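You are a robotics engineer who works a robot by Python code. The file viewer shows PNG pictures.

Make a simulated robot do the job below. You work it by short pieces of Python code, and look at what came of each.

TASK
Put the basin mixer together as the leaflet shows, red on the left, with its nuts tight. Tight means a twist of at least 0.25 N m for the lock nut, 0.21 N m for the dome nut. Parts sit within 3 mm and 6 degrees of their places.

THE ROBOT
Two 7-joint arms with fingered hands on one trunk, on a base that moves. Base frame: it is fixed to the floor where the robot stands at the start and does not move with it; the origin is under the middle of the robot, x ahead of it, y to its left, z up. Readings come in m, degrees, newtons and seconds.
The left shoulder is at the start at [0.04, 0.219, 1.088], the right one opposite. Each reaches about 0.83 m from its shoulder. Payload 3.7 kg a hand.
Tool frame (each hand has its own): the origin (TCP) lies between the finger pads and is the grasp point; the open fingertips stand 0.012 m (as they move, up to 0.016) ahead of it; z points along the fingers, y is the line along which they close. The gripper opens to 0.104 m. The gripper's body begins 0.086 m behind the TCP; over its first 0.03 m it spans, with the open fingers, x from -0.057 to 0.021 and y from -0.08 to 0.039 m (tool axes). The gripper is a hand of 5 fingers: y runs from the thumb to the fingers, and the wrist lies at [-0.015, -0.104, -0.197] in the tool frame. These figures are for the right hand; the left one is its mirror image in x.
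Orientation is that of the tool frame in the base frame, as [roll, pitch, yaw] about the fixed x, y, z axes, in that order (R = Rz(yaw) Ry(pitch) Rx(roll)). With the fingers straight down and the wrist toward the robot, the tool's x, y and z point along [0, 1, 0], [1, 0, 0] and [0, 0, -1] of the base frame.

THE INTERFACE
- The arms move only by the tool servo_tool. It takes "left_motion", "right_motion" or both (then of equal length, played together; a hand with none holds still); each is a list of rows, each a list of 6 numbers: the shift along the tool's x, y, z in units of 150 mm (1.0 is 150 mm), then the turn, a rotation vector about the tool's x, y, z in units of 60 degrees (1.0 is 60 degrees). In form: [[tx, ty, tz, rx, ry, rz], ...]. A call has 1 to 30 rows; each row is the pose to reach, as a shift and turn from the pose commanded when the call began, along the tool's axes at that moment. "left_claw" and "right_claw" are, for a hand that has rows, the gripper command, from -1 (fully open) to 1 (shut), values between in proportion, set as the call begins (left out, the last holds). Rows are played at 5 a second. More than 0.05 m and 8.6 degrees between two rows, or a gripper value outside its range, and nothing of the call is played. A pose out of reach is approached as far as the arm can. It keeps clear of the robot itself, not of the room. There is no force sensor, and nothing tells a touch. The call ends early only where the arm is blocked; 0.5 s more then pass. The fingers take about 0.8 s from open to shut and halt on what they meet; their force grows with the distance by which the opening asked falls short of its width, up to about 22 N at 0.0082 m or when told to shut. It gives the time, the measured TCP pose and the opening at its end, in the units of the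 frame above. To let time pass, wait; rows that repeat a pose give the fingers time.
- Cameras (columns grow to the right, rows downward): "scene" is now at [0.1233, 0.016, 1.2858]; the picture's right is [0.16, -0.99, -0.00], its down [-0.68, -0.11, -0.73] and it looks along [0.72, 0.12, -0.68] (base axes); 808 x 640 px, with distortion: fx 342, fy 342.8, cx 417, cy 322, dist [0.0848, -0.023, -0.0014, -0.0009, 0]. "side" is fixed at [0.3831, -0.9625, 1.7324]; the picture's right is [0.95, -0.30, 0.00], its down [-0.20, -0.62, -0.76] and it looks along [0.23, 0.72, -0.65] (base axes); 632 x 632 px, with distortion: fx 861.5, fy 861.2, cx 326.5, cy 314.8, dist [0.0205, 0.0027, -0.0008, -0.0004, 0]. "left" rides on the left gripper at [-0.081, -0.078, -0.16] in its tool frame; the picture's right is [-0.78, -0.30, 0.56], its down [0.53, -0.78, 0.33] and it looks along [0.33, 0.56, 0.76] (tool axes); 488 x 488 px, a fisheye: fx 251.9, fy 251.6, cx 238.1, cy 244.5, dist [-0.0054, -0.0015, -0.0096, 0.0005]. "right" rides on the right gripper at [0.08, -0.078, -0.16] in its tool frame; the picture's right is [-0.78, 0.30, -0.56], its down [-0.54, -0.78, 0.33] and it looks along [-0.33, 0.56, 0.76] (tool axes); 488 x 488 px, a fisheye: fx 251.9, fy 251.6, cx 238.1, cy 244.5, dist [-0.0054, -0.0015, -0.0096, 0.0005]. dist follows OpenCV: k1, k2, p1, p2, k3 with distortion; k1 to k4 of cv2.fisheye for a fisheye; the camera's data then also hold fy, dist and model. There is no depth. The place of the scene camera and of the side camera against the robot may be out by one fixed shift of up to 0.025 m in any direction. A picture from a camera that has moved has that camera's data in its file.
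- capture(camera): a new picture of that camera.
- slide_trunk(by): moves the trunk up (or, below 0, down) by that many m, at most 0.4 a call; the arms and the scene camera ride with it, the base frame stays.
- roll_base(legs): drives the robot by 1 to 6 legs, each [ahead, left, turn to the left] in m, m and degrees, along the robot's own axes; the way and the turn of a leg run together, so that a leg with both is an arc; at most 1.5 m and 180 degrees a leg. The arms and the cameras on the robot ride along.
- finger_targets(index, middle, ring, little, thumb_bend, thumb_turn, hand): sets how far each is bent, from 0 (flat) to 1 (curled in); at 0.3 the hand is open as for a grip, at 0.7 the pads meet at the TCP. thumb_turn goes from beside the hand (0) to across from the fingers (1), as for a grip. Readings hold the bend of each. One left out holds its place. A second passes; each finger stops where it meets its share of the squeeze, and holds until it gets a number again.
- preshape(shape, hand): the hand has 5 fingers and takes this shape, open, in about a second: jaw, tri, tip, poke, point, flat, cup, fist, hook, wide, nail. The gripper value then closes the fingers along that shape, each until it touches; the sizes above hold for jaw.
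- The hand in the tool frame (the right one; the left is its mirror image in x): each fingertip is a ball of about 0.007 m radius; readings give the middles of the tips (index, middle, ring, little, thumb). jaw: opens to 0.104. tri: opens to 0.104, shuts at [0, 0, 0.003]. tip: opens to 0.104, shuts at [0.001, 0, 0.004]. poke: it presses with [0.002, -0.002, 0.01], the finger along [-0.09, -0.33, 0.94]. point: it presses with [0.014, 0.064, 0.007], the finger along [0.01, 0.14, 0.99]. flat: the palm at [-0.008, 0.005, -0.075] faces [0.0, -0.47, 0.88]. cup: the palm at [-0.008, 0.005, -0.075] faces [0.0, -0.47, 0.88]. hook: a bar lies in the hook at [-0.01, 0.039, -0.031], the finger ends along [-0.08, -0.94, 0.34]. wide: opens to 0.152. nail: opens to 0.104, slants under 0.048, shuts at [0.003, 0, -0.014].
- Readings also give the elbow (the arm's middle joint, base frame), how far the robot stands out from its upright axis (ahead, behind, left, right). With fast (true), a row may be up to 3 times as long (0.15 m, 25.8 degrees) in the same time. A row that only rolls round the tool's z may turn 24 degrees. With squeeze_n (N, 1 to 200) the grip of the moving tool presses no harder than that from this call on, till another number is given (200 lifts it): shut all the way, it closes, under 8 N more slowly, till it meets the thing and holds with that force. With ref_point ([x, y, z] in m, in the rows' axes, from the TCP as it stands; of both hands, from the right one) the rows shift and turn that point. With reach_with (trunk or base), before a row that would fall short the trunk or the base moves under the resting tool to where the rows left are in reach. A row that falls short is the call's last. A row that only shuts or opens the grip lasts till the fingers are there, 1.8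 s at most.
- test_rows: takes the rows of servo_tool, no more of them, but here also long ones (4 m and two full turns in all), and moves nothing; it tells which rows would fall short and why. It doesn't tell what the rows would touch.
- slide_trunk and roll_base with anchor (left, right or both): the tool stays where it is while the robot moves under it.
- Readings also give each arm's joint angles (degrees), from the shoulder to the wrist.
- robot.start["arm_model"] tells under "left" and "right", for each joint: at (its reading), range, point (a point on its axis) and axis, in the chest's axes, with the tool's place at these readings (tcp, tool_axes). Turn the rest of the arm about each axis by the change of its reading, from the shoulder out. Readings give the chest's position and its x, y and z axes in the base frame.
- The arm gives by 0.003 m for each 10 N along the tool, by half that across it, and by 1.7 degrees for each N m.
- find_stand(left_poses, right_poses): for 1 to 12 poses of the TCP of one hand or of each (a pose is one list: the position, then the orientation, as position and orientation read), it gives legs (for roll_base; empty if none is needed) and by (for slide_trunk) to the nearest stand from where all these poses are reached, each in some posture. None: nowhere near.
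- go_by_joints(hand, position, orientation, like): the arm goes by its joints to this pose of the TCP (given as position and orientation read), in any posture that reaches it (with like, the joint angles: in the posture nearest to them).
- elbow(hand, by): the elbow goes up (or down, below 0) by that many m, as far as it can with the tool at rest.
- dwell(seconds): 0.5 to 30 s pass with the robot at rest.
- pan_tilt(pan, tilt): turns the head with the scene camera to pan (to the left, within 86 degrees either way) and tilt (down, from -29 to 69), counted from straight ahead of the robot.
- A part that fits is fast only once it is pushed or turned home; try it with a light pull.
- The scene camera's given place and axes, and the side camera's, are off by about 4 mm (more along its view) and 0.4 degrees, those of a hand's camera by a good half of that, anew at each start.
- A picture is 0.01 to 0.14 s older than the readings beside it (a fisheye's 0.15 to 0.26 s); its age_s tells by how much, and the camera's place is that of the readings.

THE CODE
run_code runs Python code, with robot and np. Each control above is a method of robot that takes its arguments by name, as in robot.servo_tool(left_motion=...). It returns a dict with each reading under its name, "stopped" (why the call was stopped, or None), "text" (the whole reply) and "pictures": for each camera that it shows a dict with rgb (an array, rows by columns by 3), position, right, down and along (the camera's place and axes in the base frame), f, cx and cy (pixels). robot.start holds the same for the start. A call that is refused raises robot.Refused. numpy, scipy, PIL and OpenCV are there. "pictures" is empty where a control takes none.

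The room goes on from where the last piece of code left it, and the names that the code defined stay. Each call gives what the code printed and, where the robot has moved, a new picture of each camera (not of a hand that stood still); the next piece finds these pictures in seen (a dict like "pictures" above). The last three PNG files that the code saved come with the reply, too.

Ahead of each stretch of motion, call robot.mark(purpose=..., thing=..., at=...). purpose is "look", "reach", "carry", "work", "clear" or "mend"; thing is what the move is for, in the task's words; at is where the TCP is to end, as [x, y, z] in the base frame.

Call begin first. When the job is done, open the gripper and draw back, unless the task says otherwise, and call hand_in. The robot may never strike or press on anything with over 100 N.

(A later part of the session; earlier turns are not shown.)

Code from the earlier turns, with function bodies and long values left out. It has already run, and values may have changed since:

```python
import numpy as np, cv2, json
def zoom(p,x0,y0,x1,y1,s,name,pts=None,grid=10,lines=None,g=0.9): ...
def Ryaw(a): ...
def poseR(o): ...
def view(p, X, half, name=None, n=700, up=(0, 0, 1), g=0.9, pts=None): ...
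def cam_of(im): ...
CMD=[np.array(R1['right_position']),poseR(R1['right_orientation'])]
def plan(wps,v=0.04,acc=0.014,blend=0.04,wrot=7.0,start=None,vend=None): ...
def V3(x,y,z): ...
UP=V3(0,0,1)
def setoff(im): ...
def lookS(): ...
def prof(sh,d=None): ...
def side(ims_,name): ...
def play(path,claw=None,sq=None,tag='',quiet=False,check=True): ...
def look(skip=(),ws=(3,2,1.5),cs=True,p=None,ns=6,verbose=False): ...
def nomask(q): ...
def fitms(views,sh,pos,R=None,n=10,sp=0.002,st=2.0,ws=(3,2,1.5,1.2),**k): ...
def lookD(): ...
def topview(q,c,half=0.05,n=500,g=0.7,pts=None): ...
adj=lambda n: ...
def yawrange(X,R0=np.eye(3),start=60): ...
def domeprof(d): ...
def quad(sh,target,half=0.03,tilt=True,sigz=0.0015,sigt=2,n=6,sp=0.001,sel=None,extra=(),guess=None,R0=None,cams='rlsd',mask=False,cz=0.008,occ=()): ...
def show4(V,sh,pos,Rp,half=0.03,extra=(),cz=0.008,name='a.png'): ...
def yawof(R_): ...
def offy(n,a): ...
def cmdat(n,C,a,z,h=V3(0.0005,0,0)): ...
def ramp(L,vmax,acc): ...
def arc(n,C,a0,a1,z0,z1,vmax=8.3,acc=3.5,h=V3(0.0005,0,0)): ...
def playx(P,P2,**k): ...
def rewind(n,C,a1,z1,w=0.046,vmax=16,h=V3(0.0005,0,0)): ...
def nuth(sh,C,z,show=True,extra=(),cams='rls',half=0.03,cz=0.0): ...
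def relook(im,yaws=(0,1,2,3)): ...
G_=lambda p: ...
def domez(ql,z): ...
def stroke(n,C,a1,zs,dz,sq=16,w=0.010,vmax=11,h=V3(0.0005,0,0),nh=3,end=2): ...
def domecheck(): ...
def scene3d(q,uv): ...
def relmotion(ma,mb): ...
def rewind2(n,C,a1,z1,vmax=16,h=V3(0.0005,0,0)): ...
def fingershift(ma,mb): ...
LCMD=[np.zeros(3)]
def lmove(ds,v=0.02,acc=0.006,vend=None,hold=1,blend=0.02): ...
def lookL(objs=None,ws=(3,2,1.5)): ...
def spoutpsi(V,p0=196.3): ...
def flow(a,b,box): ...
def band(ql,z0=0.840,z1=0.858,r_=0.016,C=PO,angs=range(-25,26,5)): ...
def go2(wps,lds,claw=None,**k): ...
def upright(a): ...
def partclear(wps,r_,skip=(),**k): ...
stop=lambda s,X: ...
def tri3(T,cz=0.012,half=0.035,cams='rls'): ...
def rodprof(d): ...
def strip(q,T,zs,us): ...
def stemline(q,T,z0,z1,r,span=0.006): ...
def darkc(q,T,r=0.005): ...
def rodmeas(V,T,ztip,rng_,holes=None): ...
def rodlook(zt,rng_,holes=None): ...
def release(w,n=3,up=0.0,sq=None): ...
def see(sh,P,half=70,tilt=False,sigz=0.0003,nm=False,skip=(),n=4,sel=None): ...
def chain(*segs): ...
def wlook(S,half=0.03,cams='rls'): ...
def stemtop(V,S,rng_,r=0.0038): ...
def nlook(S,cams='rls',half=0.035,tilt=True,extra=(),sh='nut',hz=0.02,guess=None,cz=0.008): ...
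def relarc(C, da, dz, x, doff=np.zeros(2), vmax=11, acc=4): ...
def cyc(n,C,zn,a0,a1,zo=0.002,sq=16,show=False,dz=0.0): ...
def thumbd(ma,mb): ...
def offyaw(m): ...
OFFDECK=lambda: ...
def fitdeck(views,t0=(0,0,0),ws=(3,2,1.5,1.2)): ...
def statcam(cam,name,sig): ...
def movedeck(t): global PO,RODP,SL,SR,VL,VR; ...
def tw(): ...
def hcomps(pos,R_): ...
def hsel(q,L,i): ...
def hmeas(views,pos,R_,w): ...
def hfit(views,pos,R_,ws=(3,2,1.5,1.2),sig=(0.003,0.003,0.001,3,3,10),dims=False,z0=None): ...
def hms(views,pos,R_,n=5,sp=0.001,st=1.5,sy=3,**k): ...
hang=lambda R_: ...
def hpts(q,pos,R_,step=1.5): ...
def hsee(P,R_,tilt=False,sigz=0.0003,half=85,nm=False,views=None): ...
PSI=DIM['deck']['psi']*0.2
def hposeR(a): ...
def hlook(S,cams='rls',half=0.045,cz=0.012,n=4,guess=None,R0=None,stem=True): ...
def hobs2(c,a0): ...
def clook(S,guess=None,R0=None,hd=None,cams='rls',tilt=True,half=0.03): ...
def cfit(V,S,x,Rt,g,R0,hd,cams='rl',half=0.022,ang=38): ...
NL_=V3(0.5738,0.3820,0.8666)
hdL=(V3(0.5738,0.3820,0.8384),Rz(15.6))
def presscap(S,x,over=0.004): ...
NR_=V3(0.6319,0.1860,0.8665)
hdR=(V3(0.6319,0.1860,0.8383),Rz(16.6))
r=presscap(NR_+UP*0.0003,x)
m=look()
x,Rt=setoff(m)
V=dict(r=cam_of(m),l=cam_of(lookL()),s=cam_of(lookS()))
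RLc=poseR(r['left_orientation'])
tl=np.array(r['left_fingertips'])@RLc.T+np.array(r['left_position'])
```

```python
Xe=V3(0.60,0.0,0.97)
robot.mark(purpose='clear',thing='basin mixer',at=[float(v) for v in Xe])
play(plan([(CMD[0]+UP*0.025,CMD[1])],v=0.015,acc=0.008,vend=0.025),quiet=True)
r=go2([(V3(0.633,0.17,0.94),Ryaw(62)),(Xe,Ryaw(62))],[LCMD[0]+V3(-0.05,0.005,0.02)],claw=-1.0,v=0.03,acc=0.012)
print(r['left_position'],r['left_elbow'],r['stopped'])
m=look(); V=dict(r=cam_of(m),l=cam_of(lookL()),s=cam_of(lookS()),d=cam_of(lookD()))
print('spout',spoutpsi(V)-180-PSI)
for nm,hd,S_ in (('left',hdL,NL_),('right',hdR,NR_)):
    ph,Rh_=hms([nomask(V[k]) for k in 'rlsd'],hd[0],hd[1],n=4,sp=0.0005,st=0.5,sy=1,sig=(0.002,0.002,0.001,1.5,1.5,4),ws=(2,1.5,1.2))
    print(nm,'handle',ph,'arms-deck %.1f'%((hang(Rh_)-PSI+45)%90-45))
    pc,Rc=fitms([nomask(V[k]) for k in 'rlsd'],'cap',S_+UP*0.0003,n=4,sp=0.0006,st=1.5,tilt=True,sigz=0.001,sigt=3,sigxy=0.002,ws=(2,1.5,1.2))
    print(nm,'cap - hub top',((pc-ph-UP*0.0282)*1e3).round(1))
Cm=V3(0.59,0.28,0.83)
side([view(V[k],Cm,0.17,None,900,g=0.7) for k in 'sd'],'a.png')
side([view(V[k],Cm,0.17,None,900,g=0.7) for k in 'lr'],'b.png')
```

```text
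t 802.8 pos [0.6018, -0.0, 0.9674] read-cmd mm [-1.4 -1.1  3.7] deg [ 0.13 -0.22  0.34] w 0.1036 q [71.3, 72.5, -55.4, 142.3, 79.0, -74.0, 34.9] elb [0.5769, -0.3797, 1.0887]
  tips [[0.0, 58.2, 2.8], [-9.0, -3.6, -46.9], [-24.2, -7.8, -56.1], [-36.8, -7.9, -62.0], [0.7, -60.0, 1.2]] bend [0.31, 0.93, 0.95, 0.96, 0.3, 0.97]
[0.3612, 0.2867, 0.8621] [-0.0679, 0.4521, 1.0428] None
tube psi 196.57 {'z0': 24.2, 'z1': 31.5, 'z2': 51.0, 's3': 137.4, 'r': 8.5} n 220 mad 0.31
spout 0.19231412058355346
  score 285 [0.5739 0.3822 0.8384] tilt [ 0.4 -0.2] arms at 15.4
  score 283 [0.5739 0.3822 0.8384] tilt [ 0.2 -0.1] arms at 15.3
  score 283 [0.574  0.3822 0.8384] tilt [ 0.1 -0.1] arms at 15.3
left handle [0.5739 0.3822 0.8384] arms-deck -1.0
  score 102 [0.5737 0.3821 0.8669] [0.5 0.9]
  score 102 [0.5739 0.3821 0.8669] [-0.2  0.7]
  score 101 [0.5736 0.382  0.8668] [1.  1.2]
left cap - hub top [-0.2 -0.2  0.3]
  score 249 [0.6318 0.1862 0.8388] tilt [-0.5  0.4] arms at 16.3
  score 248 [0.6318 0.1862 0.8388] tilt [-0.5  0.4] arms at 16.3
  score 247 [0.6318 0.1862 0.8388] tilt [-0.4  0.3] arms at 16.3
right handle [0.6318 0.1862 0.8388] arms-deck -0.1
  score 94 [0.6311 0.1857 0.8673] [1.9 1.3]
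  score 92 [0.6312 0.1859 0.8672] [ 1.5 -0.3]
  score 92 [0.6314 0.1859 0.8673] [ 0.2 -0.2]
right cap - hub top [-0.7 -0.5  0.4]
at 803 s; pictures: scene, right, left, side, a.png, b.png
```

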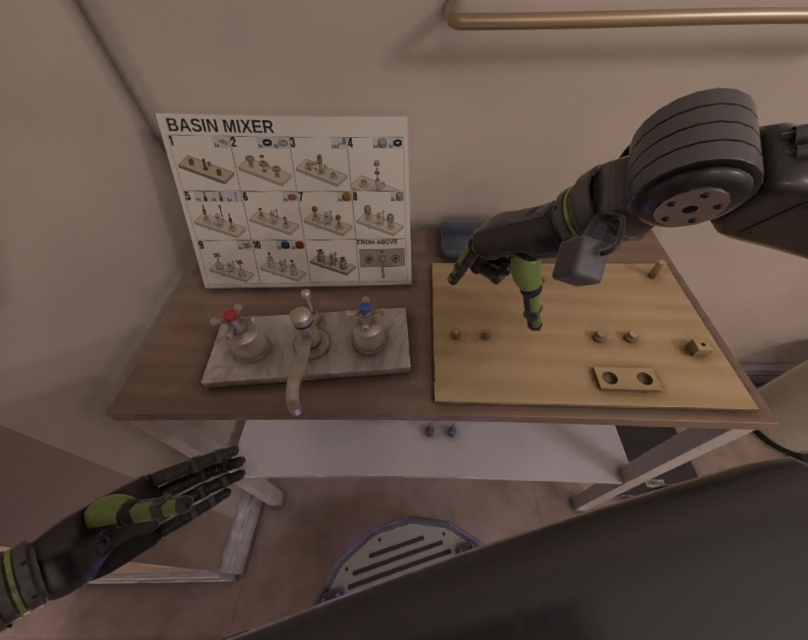

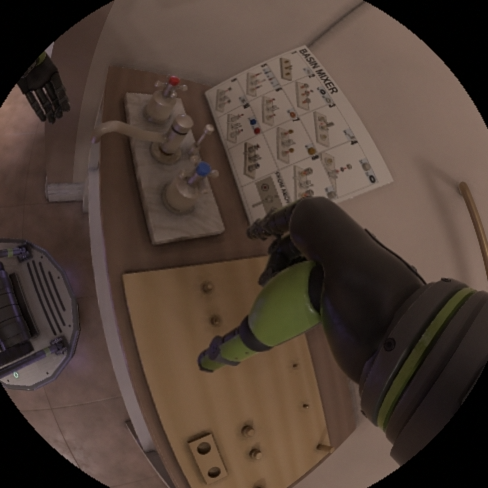

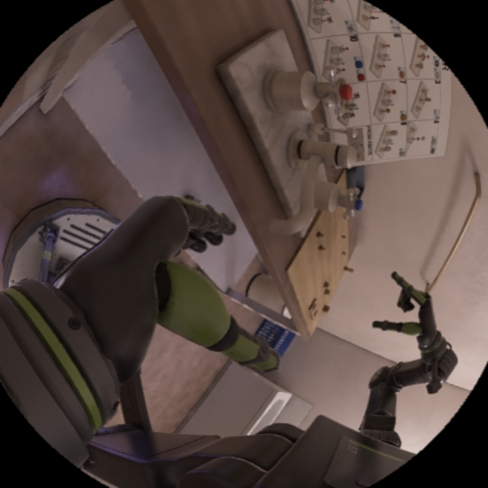

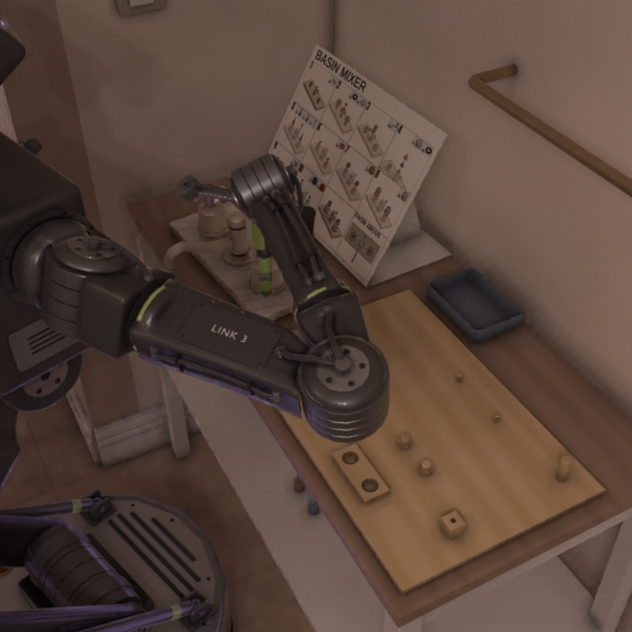

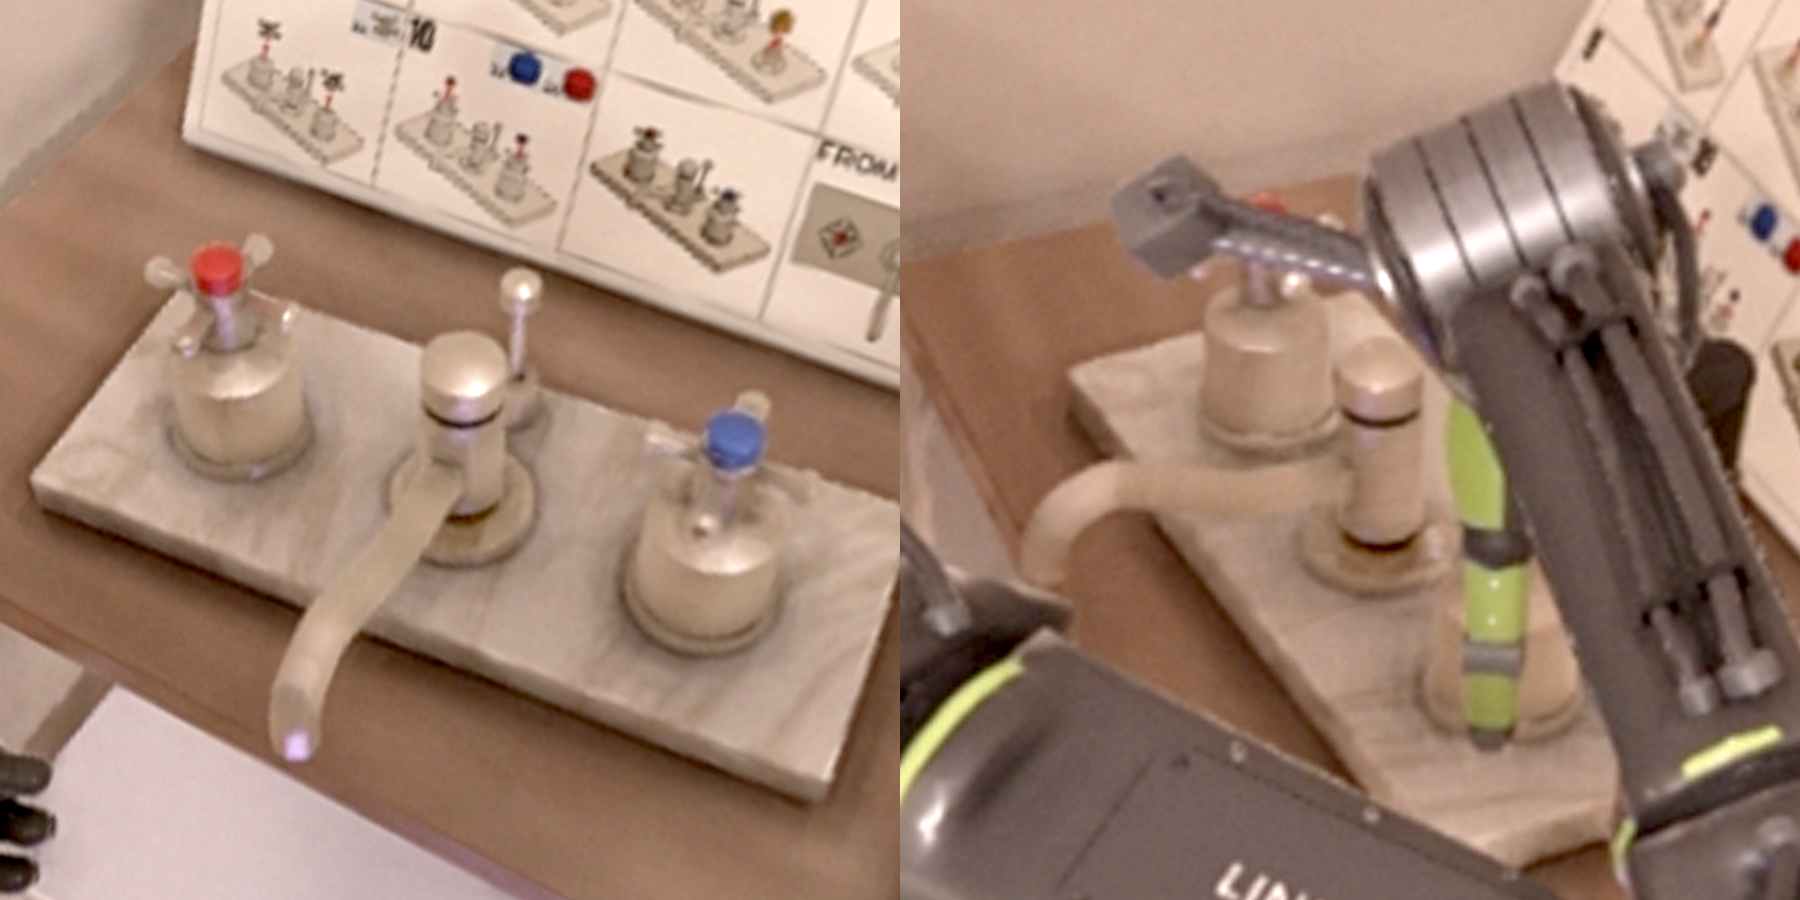

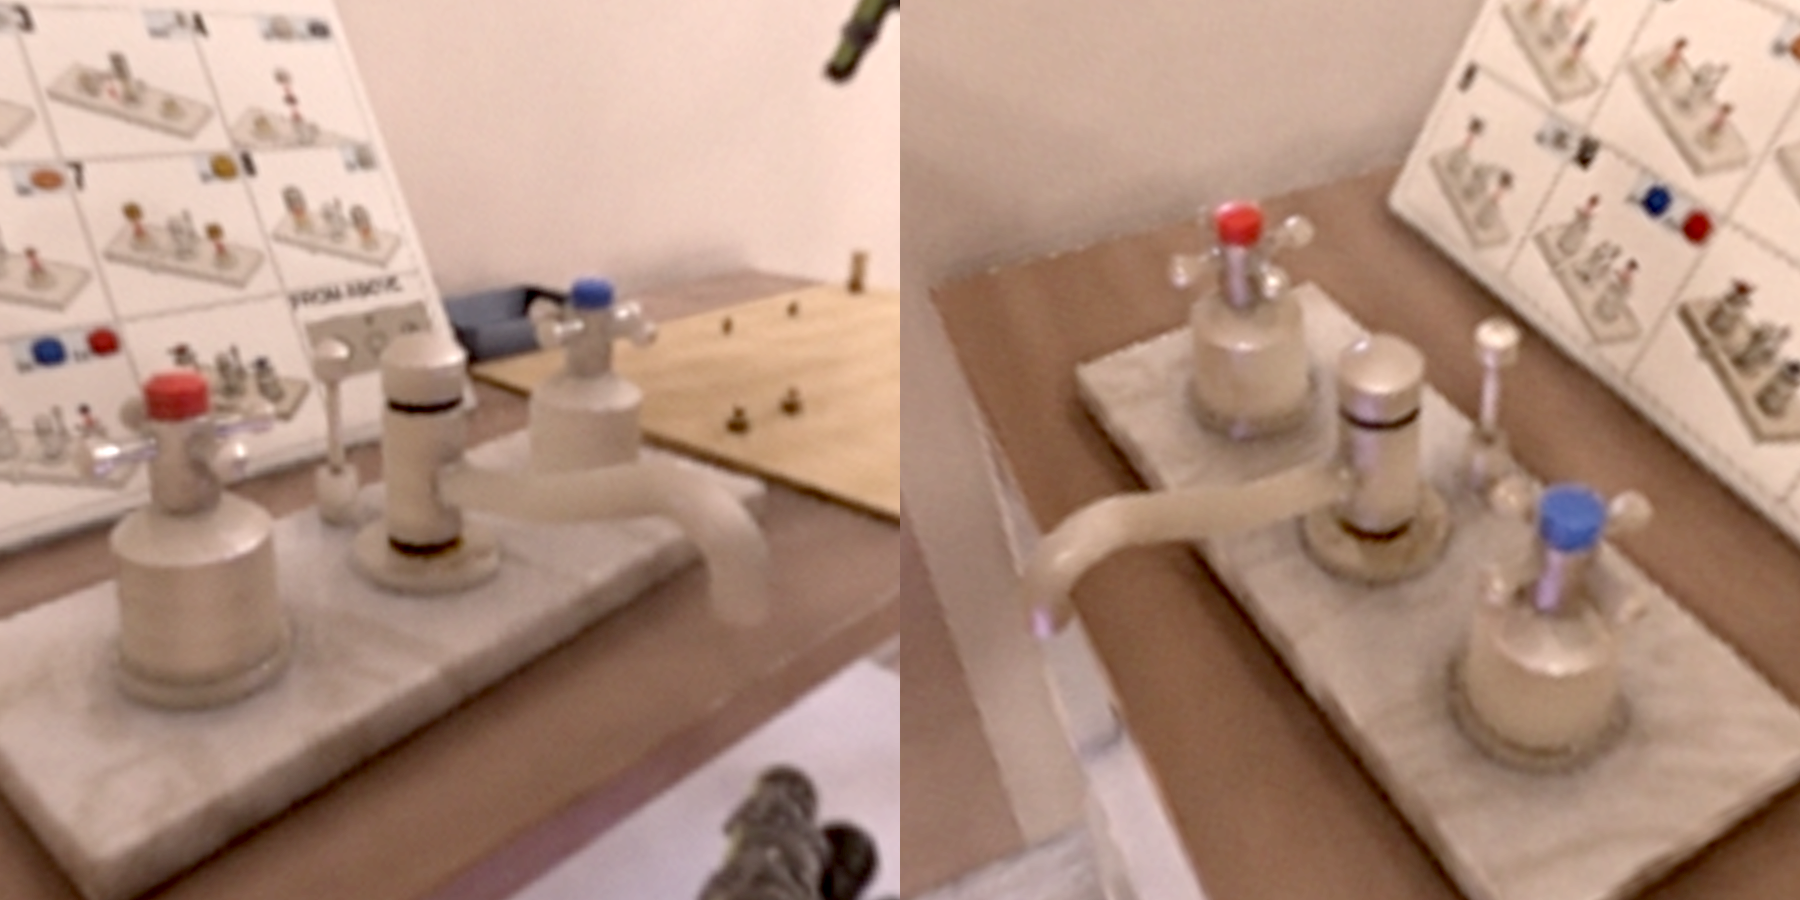

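```python
q=V['s']
zoom(q,300,228,415,290,12,'a.png',grid=0,g=0.8)
topview(q,V3(0.59,0.2845,0.859),half=0.16,n=900).save('b.png')
```

```text
at 803 s; pictures: a.png, b.png
```

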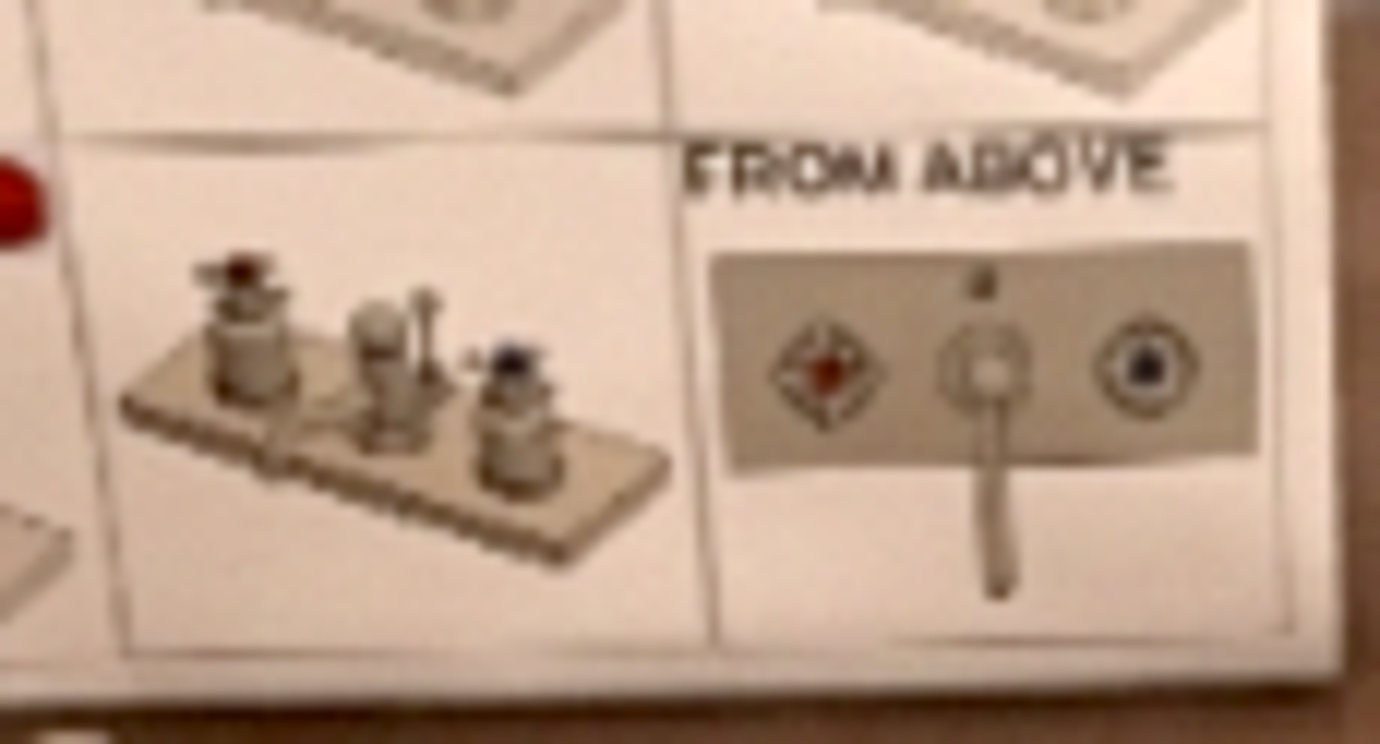

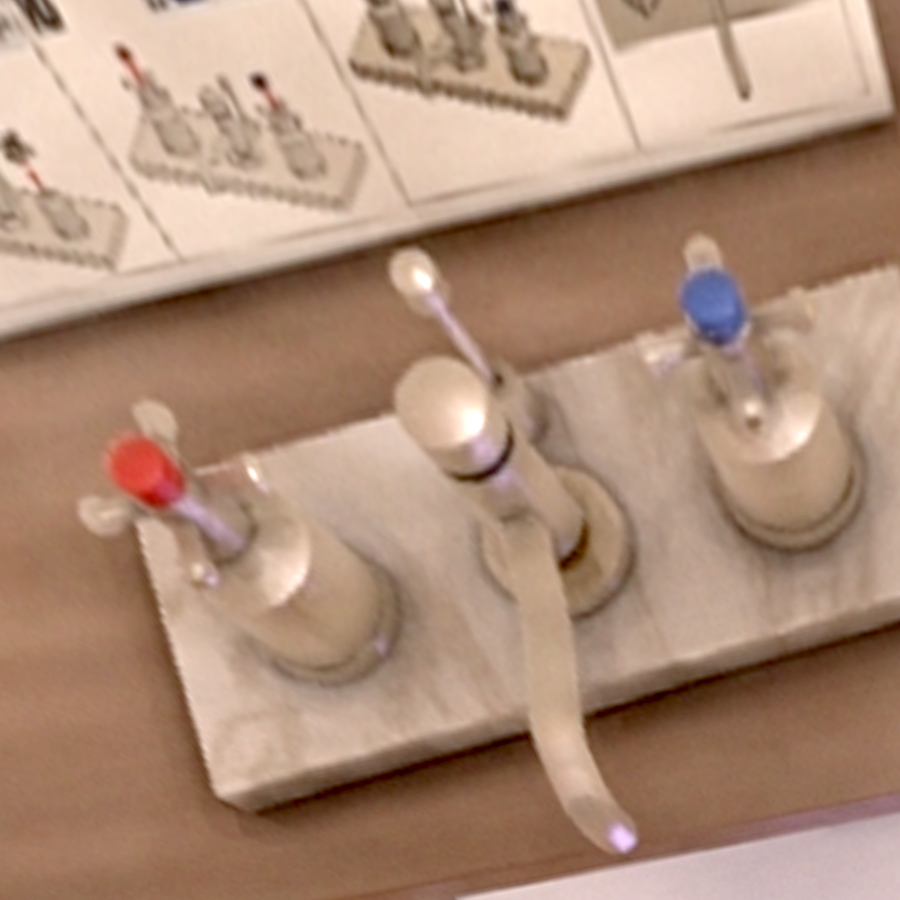

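Request:
hand_in()

```text
Handed in.
```

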